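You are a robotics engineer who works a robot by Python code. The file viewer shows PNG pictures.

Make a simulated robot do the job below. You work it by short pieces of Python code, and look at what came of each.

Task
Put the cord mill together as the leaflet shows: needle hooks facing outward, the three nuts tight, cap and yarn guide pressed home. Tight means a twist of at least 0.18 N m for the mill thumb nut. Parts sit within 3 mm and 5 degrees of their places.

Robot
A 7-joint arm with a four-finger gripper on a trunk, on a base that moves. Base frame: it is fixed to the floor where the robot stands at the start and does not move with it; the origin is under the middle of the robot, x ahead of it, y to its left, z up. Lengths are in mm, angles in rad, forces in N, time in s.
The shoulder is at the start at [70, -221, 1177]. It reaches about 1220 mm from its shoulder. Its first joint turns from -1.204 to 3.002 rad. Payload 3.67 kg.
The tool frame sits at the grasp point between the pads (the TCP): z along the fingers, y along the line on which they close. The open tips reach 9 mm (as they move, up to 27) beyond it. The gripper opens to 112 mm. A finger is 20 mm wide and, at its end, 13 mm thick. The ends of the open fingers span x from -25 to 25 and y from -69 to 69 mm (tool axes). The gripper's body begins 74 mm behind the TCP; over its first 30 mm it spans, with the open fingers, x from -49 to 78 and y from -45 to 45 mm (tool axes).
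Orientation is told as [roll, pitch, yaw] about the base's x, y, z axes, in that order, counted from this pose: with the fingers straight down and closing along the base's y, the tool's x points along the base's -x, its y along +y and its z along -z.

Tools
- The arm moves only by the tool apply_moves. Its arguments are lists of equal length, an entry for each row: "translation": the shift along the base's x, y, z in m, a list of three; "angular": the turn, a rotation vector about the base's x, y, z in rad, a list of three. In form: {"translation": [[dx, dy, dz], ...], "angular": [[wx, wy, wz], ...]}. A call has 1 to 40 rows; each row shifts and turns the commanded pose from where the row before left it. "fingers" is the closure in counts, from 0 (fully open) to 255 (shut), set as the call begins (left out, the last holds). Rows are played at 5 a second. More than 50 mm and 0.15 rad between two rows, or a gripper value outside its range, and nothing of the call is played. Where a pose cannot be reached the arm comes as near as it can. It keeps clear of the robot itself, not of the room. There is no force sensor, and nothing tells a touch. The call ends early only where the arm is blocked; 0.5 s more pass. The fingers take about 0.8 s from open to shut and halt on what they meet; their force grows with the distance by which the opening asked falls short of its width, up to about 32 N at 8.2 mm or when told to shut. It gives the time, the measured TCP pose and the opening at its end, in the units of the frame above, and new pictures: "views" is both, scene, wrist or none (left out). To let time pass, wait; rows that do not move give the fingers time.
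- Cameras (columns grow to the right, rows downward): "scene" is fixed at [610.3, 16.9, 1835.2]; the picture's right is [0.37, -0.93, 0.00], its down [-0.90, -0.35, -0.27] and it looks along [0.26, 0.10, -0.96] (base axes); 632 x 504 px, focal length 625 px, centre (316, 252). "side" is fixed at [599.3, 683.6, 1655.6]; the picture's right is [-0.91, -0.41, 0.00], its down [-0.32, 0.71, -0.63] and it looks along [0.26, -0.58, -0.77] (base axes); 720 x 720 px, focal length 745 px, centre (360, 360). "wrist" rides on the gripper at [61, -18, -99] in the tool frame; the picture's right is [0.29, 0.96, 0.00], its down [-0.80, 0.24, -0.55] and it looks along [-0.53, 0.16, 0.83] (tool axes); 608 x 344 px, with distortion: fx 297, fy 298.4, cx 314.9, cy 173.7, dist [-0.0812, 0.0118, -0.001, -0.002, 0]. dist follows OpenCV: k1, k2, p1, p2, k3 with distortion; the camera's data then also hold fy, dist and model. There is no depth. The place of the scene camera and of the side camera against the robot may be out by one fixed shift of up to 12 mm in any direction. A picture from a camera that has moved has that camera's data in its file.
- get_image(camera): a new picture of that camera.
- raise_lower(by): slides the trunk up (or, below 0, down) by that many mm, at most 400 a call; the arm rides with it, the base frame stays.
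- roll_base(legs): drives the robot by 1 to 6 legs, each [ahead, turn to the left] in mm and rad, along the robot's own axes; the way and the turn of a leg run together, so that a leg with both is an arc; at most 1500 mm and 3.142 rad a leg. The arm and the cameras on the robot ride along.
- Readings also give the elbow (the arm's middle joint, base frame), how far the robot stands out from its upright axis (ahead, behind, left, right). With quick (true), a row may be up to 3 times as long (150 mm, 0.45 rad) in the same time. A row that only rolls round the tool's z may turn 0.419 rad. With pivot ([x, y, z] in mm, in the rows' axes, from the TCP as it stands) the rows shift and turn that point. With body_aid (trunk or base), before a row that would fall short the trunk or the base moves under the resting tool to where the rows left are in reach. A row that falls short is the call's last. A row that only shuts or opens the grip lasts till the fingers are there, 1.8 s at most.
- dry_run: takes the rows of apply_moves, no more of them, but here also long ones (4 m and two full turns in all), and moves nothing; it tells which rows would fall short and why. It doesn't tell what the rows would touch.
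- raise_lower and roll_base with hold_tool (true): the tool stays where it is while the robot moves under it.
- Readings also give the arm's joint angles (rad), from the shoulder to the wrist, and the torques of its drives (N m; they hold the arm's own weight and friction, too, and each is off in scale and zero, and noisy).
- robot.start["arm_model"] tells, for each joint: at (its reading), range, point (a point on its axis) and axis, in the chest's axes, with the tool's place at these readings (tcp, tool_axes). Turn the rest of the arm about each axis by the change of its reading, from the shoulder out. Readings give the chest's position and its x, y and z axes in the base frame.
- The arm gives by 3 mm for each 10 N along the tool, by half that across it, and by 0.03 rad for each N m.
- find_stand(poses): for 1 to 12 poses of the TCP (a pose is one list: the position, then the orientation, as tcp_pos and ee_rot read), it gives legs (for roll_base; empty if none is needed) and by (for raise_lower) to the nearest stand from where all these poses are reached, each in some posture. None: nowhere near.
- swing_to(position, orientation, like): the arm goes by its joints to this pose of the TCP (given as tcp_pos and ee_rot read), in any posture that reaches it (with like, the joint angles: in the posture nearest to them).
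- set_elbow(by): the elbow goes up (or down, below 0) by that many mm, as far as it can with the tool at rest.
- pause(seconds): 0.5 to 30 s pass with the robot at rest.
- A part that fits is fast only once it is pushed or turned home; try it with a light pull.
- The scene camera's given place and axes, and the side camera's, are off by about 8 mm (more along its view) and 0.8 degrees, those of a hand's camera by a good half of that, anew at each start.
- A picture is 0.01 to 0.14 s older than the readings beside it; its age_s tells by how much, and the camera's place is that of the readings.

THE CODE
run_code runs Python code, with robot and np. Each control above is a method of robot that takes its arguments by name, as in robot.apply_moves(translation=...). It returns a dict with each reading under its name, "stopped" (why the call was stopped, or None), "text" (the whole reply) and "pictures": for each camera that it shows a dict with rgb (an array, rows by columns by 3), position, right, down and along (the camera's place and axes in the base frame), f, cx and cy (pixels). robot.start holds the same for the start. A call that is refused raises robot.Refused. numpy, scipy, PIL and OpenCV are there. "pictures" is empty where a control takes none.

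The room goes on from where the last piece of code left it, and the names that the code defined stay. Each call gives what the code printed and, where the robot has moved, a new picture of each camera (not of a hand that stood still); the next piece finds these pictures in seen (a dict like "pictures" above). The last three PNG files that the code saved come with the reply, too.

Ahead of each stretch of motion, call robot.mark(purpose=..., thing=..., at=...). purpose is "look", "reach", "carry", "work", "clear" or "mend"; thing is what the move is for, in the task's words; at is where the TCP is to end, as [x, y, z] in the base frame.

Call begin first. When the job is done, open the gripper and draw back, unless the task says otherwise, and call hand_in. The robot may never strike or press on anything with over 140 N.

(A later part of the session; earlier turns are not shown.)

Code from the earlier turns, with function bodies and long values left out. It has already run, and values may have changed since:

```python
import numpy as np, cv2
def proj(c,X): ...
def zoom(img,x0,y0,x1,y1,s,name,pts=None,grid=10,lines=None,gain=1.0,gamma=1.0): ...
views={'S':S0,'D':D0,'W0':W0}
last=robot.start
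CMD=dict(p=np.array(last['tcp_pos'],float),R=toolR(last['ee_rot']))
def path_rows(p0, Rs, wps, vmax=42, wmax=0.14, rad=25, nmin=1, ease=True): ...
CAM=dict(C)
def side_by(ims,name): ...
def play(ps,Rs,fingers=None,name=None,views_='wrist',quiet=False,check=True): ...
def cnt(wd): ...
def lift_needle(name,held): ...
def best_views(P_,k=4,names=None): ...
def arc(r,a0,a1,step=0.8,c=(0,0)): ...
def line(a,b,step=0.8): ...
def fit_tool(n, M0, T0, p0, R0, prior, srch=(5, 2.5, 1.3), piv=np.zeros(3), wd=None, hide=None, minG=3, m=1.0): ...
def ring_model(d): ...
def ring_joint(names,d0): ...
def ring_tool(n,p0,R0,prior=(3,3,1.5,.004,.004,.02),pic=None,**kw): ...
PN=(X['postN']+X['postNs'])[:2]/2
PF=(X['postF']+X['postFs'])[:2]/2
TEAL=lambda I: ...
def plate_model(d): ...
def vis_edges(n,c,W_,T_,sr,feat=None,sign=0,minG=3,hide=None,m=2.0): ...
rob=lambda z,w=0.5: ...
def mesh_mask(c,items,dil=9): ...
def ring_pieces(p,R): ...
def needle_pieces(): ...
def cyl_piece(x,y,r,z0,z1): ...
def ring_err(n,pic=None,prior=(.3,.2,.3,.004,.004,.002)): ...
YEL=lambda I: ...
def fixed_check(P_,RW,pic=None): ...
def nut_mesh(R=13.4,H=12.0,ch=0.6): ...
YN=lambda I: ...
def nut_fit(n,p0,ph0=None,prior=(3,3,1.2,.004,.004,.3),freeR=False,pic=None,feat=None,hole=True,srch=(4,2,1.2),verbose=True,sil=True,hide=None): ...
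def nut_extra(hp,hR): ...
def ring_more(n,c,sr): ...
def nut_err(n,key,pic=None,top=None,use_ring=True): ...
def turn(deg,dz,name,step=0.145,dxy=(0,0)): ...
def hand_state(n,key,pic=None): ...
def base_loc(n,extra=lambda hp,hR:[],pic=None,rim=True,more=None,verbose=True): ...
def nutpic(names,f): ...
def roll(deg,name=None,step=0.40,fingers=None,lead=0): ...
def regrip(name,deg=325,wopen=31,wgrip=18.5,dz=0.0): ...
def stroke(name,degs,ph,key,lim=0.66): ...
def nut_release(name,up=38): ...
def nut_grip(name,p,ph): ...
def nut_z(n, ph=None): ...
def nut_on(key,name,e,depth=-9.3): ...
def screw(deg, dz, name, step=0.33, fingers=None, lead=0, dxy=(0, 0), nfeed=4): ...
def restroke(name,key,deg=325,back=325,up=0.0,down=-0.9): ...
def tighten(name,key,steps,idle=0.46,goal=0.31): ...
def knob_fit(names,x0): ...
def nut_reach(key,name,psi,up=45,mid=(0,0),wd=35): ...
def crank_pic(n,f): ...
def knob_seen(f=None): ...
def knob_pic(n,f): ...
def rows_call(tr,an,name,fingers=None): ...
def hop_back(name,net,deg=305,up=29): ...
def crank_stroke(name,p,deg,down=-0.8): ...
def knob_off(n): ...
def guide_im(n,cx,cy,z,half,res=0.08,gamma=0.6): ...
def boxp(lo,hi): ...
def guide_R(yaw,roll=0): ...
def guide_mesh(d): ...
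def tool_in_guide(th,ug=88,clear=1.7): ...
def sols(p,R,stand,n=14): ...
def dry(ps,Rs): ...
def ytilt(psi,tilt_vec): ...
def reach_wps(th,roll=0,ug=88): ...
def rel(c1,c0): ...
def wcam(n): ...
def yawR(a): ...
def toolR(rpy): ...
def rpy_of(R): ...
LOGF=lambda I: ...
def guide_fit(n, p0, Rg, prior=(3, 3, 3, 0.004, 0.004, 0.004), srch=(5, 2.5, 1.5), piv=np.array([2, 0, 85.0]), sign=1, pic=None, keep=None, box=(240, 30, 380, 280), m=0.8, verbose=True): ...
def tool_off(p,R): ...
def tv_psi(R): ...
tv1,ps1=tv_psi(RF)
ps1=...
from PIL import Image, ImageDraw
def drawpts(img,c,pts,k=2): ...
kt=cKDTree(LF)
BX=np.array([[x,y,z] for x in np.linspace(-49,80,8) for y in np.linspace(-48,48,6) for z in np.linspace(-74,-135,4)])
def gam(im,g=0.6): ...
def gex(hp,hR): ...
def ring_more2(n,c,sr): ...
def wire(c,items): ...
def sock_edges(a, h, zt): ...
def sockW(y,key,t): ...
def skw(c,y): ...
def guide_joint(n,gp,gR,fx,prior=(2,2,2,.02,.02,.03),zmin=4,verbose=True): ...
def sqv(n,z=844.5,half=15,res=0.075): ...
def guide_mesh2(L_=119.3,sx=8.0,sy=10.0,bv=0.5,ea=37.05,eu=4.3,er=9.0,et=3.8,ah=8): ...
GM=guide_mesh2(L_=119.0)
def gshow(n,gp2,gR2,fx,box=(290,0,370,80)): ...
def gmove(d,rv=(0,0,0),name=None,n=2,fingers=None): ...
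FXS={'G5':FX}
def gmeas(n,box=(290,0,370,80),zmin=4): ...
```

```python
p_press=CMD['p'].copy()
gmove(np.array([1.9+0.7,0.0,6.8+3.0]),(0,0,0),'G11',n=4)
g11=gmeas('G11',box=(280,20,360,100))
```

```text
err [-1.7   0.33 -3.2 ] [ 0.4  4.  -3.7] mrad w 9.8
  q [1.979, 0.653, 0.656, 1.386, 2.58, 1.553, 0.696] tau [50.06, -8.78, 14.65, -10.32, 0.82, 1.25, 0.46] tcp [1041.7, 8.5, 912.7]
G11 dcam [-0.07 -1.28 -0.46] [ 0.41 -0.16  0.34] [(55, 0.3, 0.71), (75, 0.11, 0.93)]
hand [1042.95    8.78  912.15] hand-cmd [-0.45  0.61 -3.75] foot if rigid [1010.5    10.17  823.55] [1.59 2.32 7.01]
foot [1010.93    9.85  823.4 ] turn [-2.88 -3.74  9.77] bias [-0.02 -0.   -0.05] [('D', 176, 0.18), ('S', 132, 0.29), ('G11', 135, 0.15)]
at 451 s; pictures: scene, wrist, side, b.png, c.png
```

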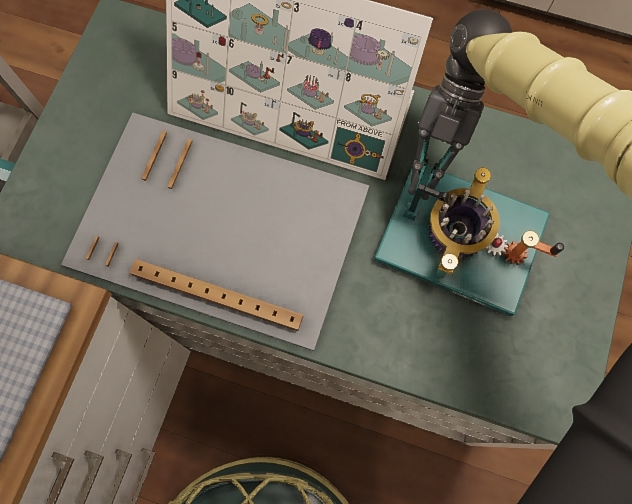

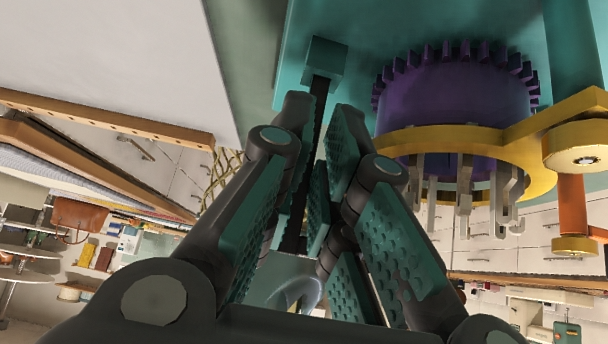

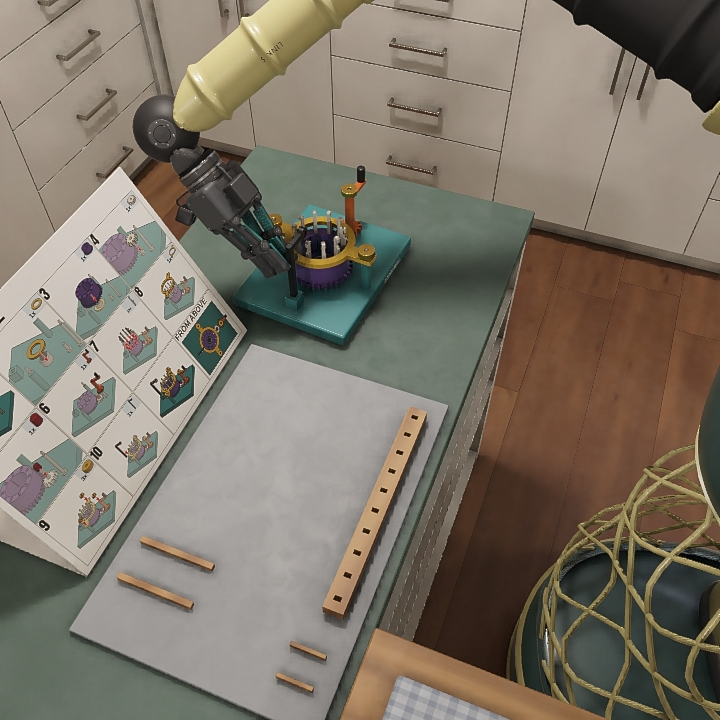

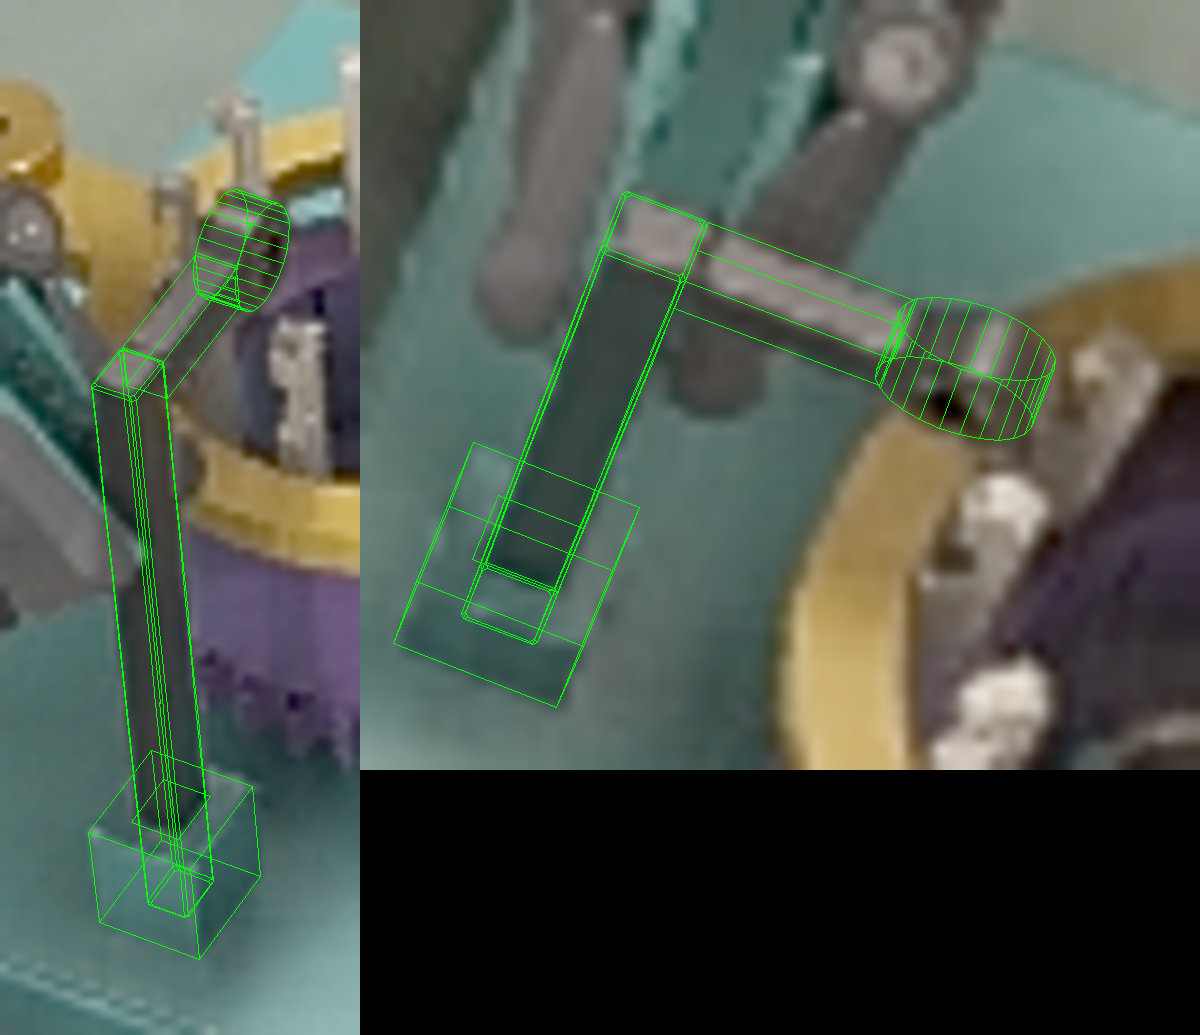

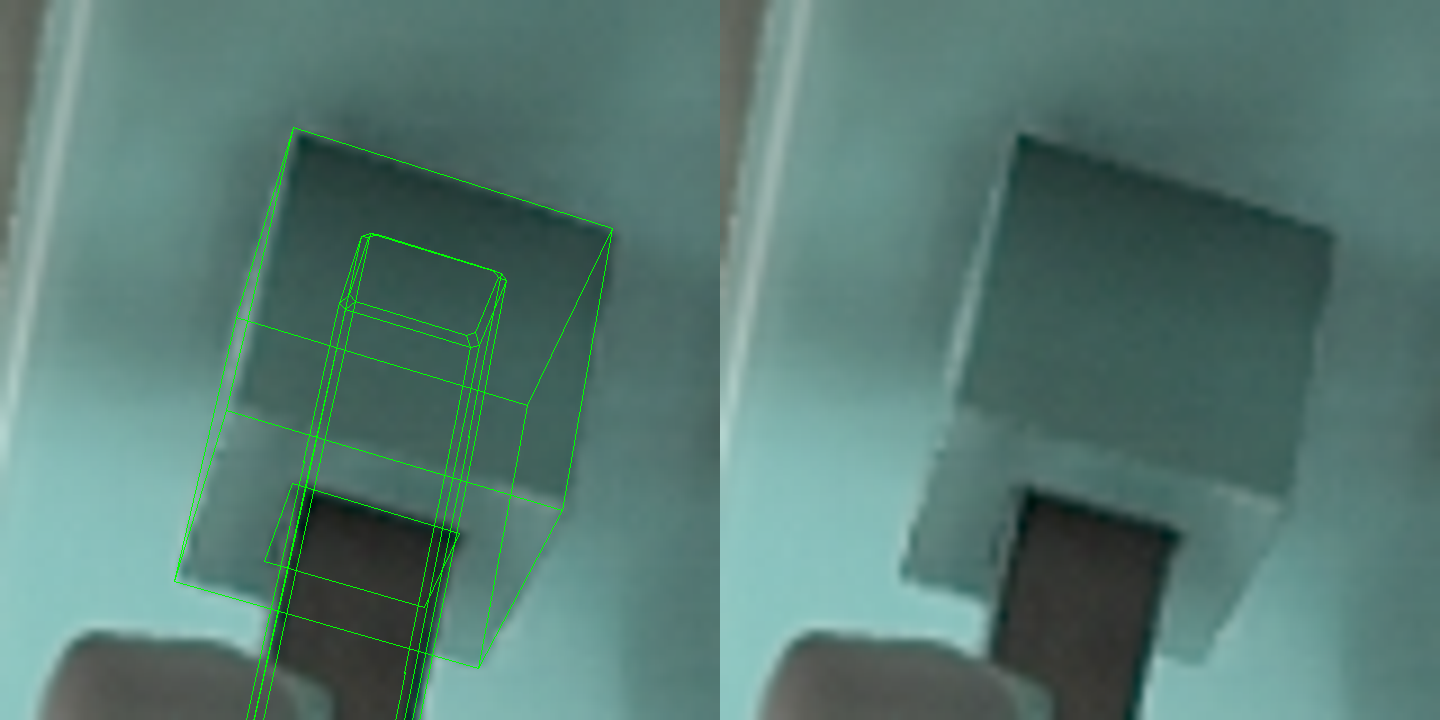

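```python
gmove(np.array([0.4,0.0,1.4]),(0,0,0),'G12',n=1)
g12=gmeas('G12',box=(280,20,360,100))
import os
os.remove('b.png'); os.remove('c.png')
```

```text
err [-2.1   0.23 -4.5 ] [ 0.1 -1.  -2.7] mrad w 9.8
  q [1.981, 0.653, 0.654, 1.389, 2.578, 1.55, 0.698] tau [52.8, -8.68, 16.03, -10.97, 1.03, 1.83, 0.48] tcp [1041.7, 8.4, 912.8]
G12 dcam [-0.49 -1.49 -0.15] [ 0.42 -0.38  0.31] [(54, 0.3, 0.72), (72, 0.1, 0.92)]
hand [1043.05    8.64  912.27] hand-cmd [-0.75  0.47 -5.03] foot if rigid [1010.89   10.06  823.57] [ 1.43 -0.92  5.7 ]
foot [1011.03    9.85  823.54] turn [-1.7  -4.38  7.74] bias [-0.02 -0.01 -0.03] [('D', 179, 0.17), ('S', 130, 0.2), ('G12', 136, 0.12)]
at 451 s; pictures: scene, wrist, side
```

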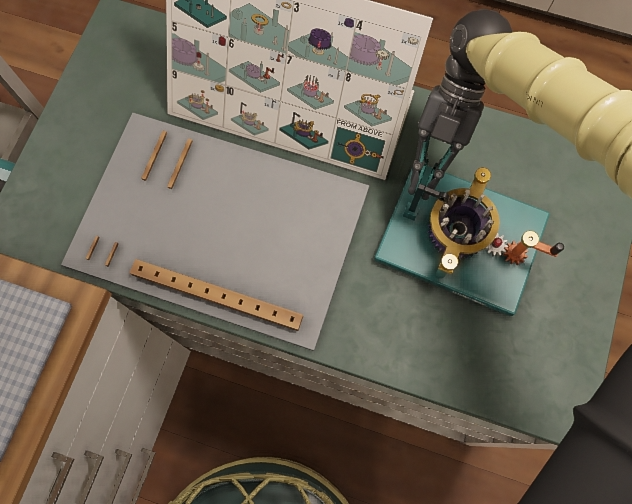

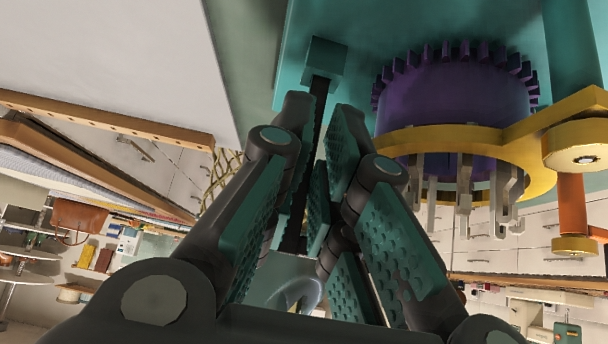

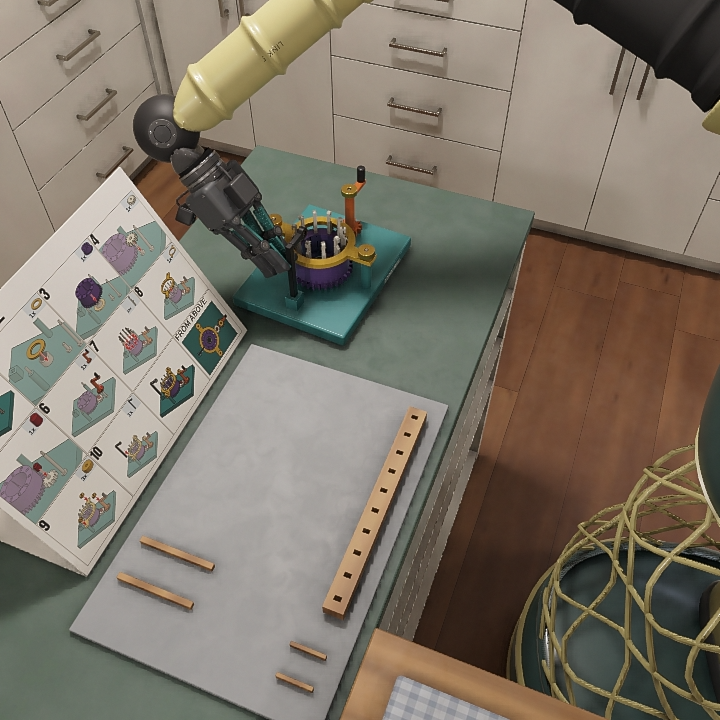

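```python
R_=CMD['R']; p_=CMD['p'].copy(); p1=p_+[30,0,34]
pE=np.array([1050,-5,1075.]); RE=ytilt(ps1,tv1*0.1)
psA,RsA=path_rows(p_,R_,[(p1,R_)],vmax=20); psA=[p_]+psA; RsA=[R_]+RsA
psB,RsB=path_rows(p1,R_,[(p1+[4,-3,45],ytilt(ps1,tv1*0.8)),(pE,RE)],vmax=30,wmax=0.12)
print(dry(psA+psB,RsA+RsB), min(kt.query(p+BX@R.T)[0].min() for p,R in zip(psA+psB,RsA+RsB)), min(kt.query(p+R@[0,0,-221])[0]-47 for p,R in zip(psA+psB,RsA+RsB)))
FB=np.array([[x,y,z] for x in(-25,25) for y in(-80,80) for z in(9,-30,-74)])
print(min(kt.query(p+FB@R.T)[0].min() for p,R in zip(psB,RsB)), [round((p+FB@R.T)[:,2].min()) for p,R in zip(psB,RsB)], cnt(24))
```

```text
every row is in reach 21.459599016251953 31.91106594506033
30.101576659658093 [943, 970, 993, 1013, 1033, 1054, 1064] 200
at 451 s; pictures: scene, wrist, side
```

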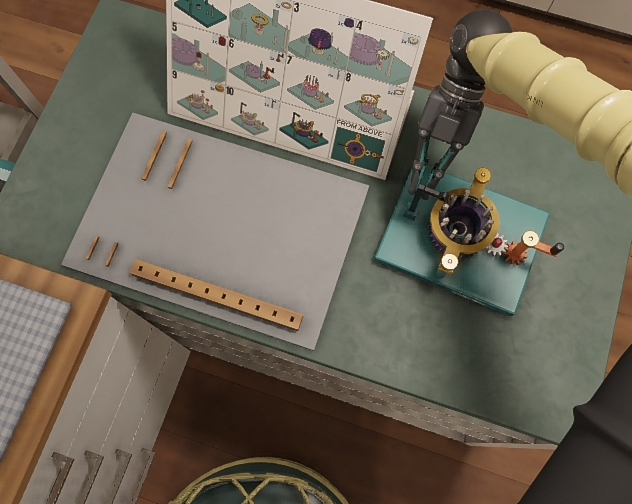

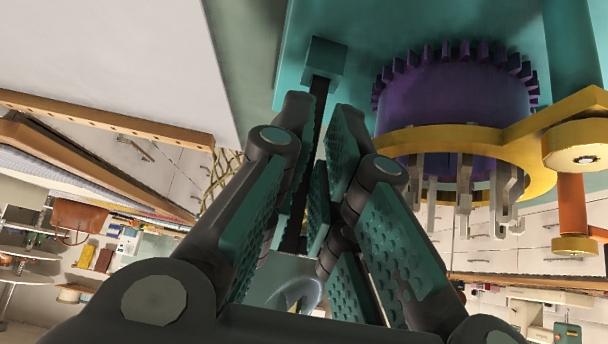

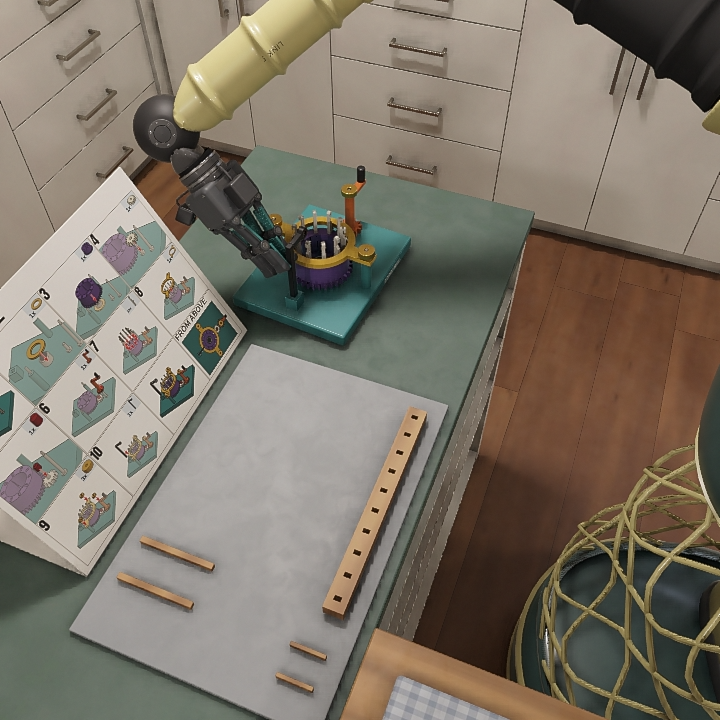

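```python
robot.mark(purpose='clear',thing='yarn guide',at=[float(v) for v in pE])
play(psA[:1],RsA[:1],fingers=cnt(24),quiet=True)
assert last['grip_width']>18
play(psA[1:],RsA[1:],name='G13',quiet=True)
play(psB,RsB,fingers=0,name='G14')
Image.fromarray(views['G13']['rgb']).resize((1216,688),Image.LANCZOS).save('a.png')
Image.fromarray(views['G14']['rgb']).resize((1216,688),Image.LANCZOS).save('b.png')
```

```text
err [-0.2   0.23  0.7 ] [ 1.6 -3.1 -4. ] mrad w 24.2
  err [-0.9  -0.57 -1.  ] [ 1.7 -1.1 -4. ] mrad w 24.2
t 454.5 tcp [1048.3, -4.2, 1075.0] rot [-0.001, -0.068, 3.105] w 112.1 stopped None
  q [2.426, 0.733, 0.569, 1.74, 2.204, 1.229, 0.953] tau [37.65, -18.0, 16.15, -11.16, 0.32, -0.05, 0.47] chest [243.4, 42.1, 1174.3]
  err [-1.7  0.8  0. ] [ 0.9 -1.8 -2.4] mrad w 112.1
at 454 s; pictures: scene, wrist, side, a.png, b.png
```

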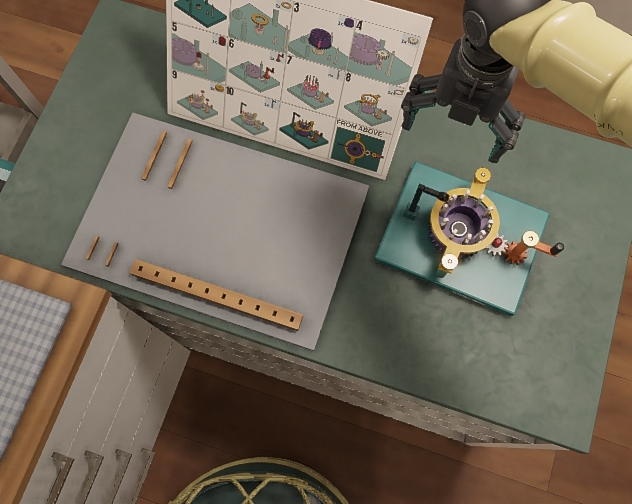

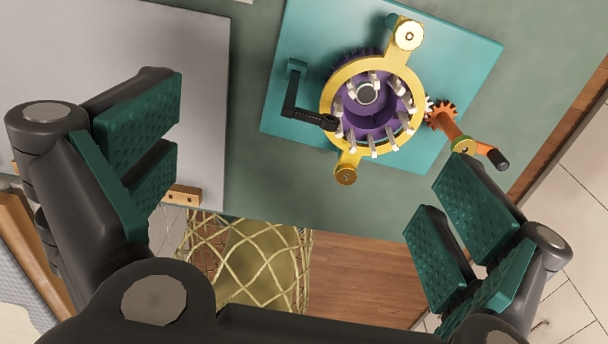

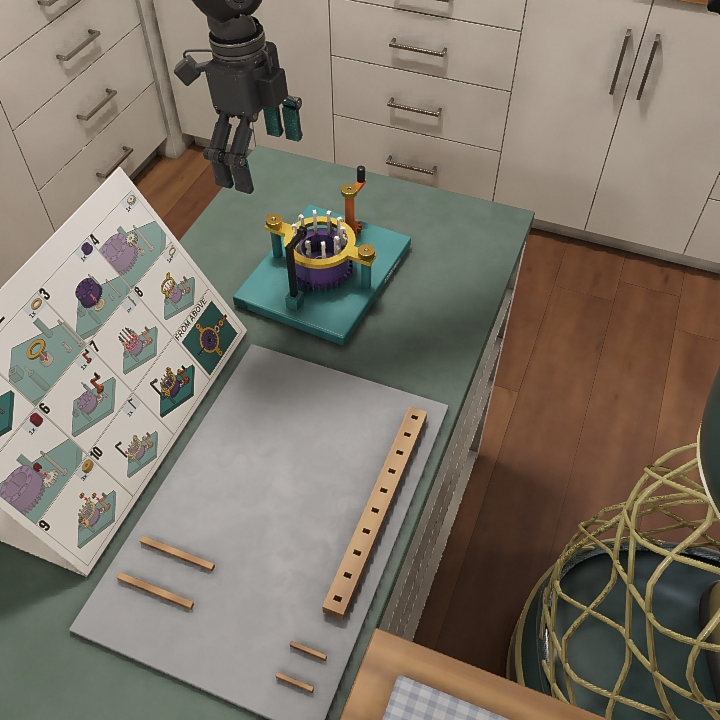

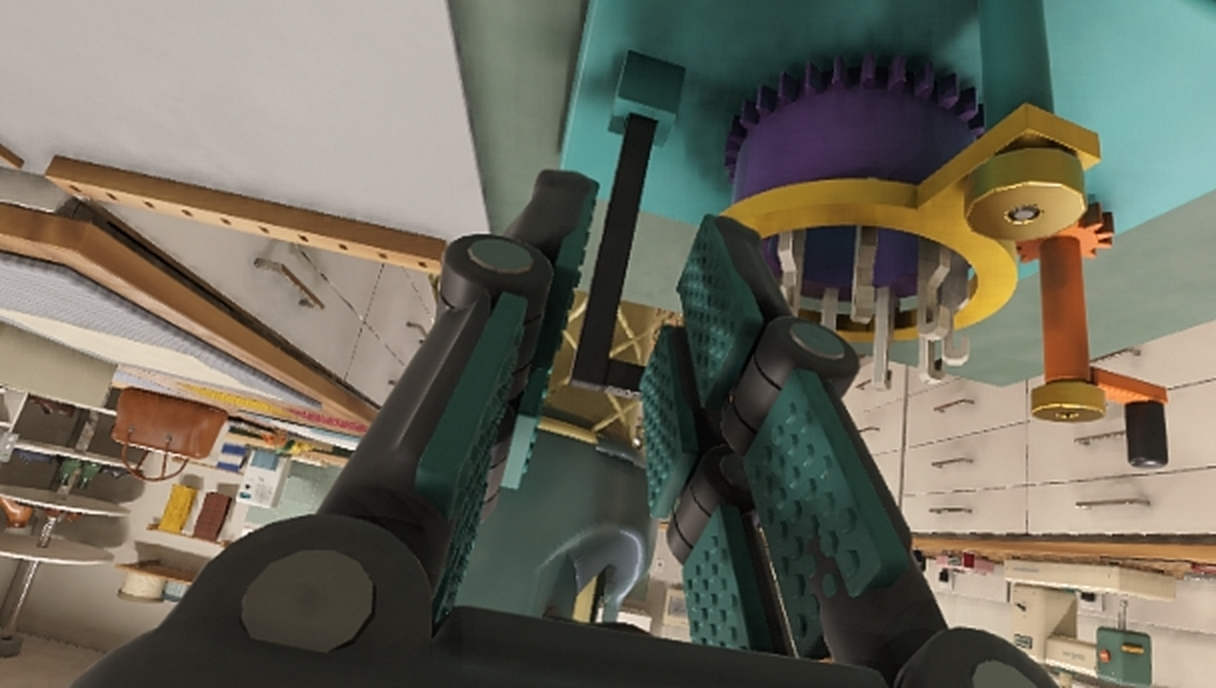

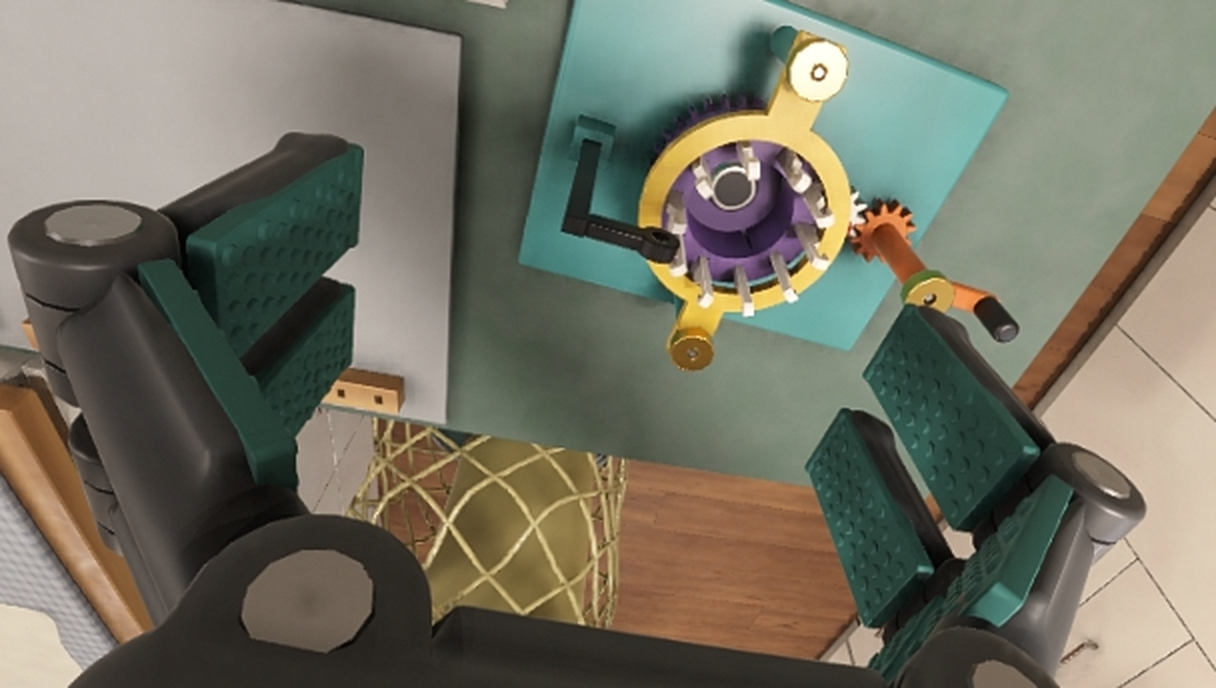

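```python
FXS['G14']={'D':seen['side']['rgb'],'S':seen['scene']['rgb']}
gexW=lambda hp,hR:[g12[0]+P_@g12[1].T for P_,E_ in GM]
for n in('G13','G14'):
    CAM.pop(n,None); base_loc(n,gexW,None,rim=False,more=ring_more2)
    gfin=guide_joint(n,g12[0],g12[1],FXS['G14'],prior=(2,2,2,.03,.03,.05))
def hulls(c,items):
    out=[]
    for W_ in items:
        h=cv2.convexHull(proj(c,W_).astype(np.float32))[:,0]; out.append(np.r_[h,h[:1]])
    return out
c=CAM['G14']
nuts=[cyl_piece(*PN,12,885.9,897.9),cyl_piece(*PF,12,885.9,897.9),cyl_piece(1004.3,-176.5,12,900.5,912.5)]
side_by([zoom(views['G14']['rgb'],300,10,440,190,5,None,grid=1000),zoom(views['G14']['rgb'],300,10,440,190,5,None,grid=1000,lines=hulls(c,needle_pieces()))],'a.png')
side_by([zoom(seen['scene']['rgb'],400,160,580,290,5,None,grid=1000),zoom(seen['side']['rgb'],250,155,390,320,4,None,grid=1000)],'b.png')
side_by([zoom(seen['side']['rgb'],125,290,250,430,6,None,grid=1000),zoom(seen['scene']['rgb'],270,95,400,185,6,None,grid=1000)],'c.png')
```

```text
G13 dcam [ 0.6  -2.17  1.21] [ 0.34 -1.77  0.01] [(84, 0.12, 0.96), (95, 0.11, 0.99)]
foot [1011.24    9.81  823.46] turn [ 1.47 -5.67  7.52] bias [-0.05 -0.1  -0.16] [('D', 210, 0.16), ('S', 184, 0.21), ('G13', 399, 0.14)]
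G14 dcam [-1.01 -1.57  0.8 ] [ 2.62 -2.35  0.73] [(247, 0.1, 0.94), (213, 0.2, 0.85)]
foot [1010.85    9.73  822.91] turn [-3.7   1.55 -3.92] bias [-0.06 -0.11 -0.03] [('D', 202, 0.16), ('S', 182, 0.19), ('G14', 336, 0.12)]
at 454 s; pictures: a.png, b.png, c.png
```

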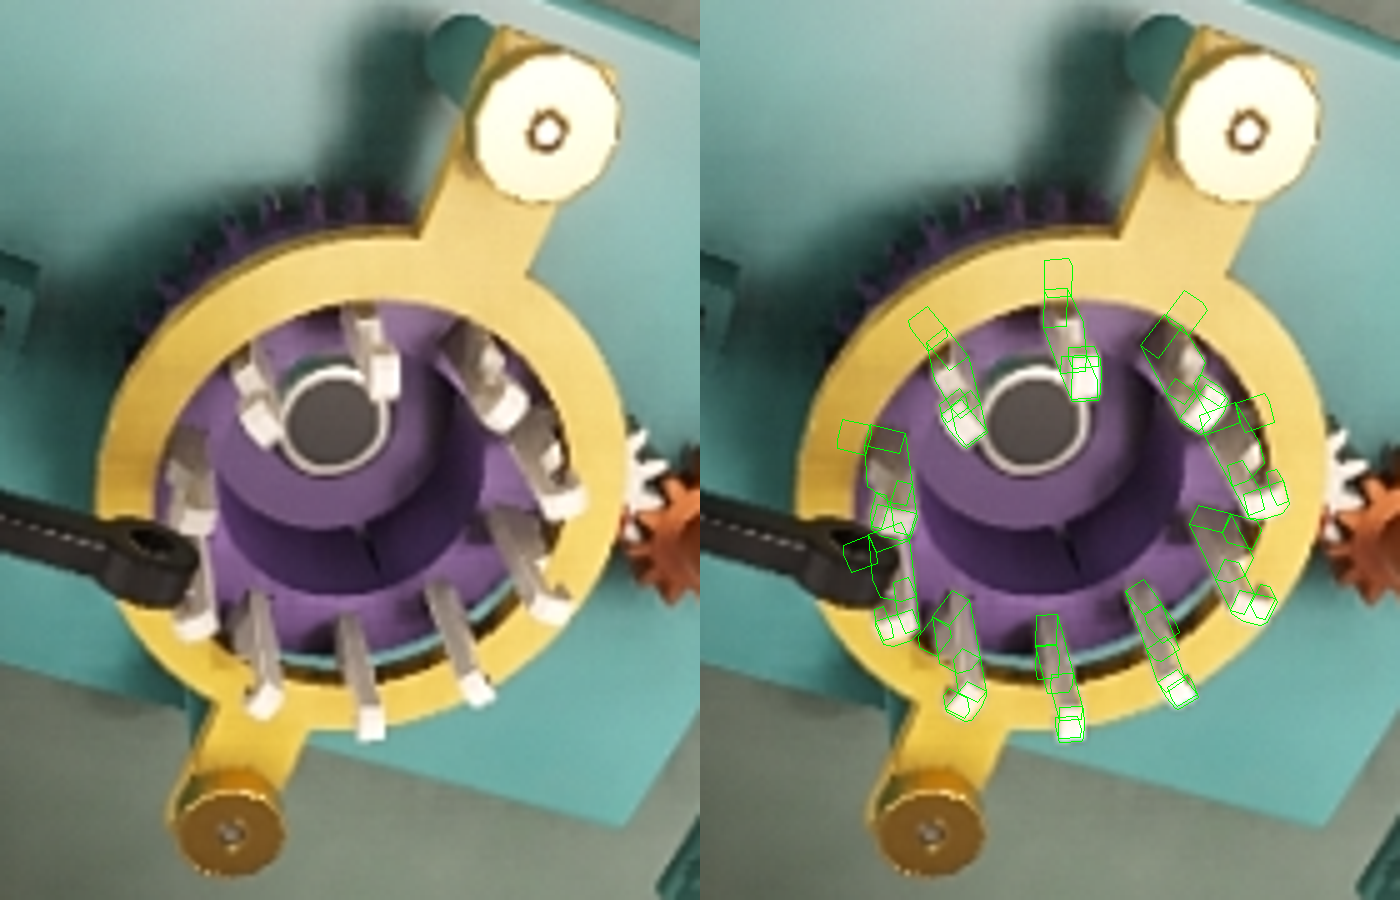

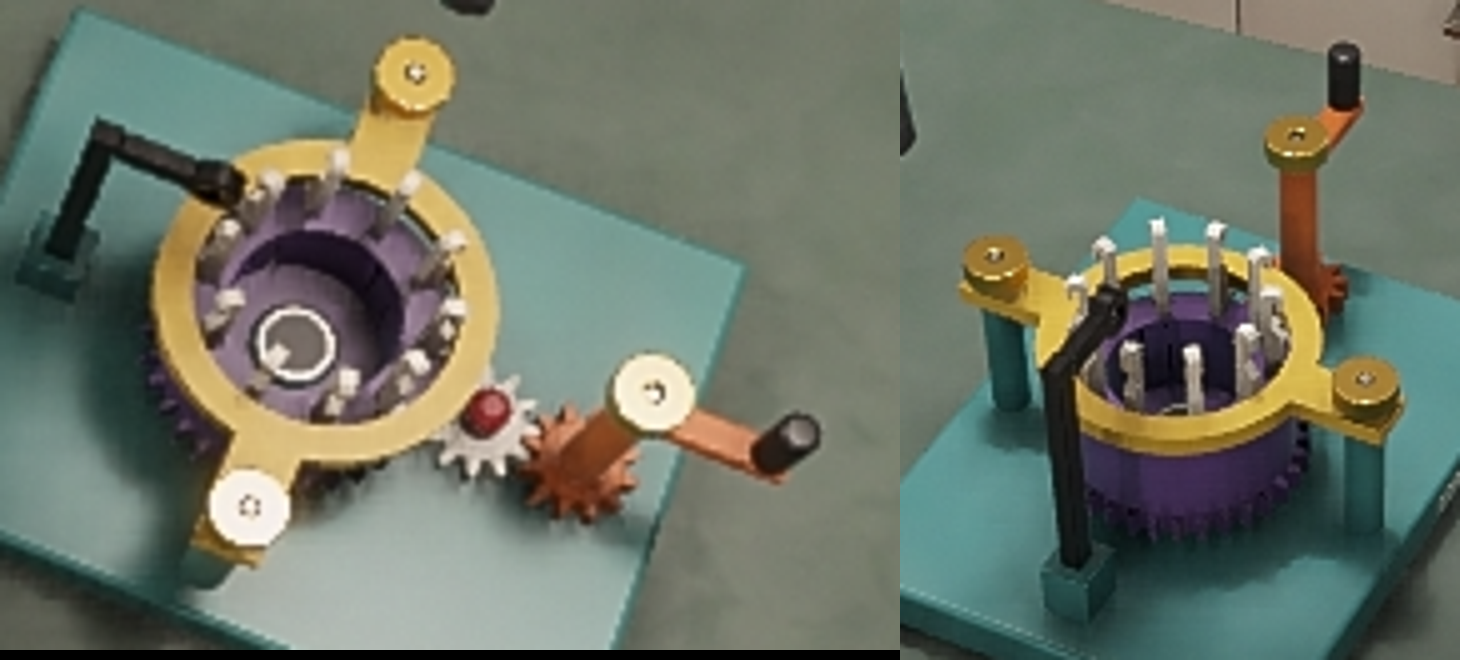

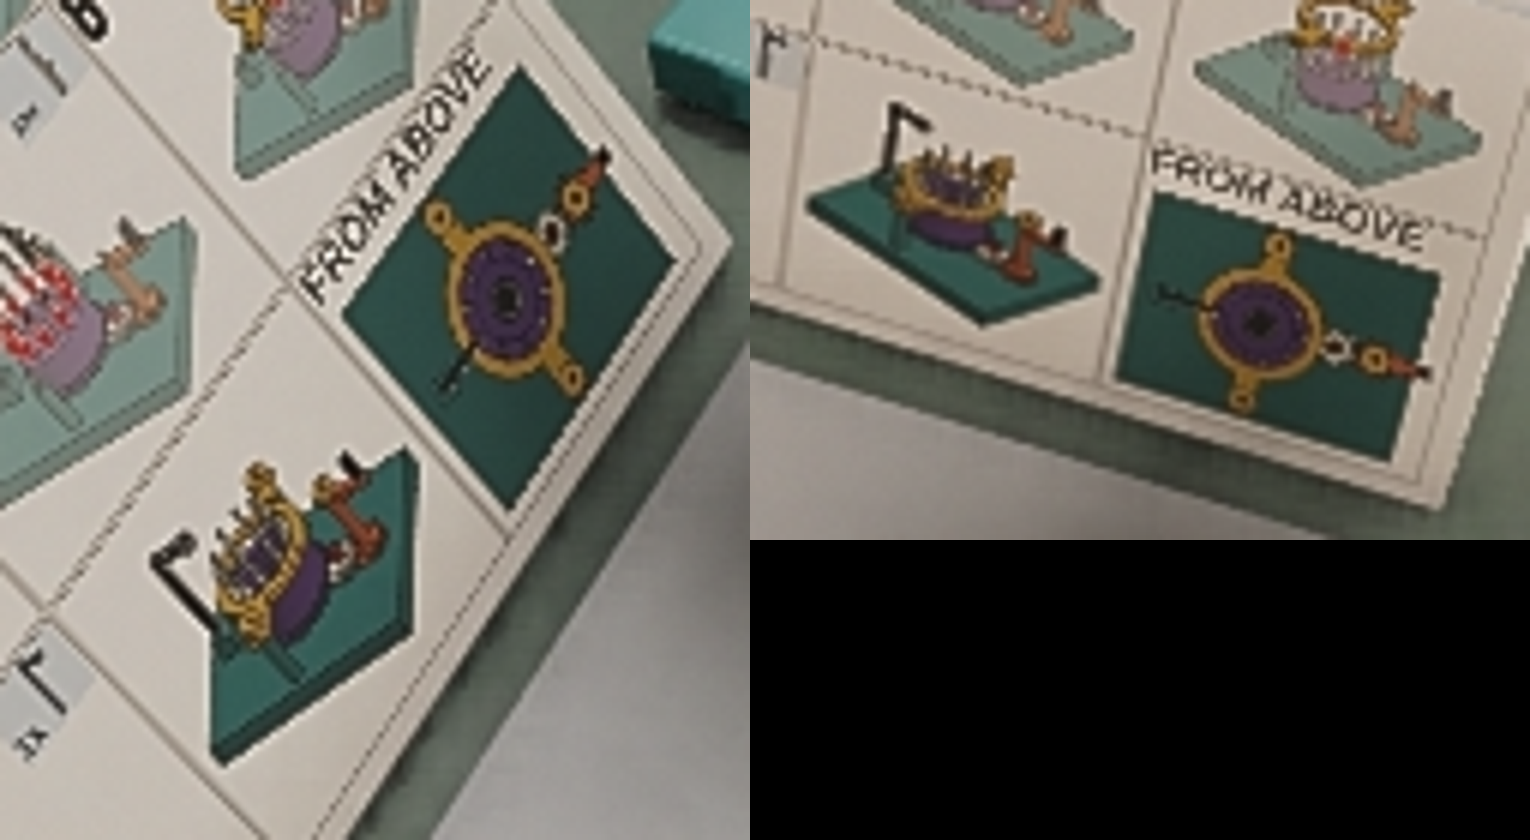

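Request:
hand_in()

```text
Handed in.
```

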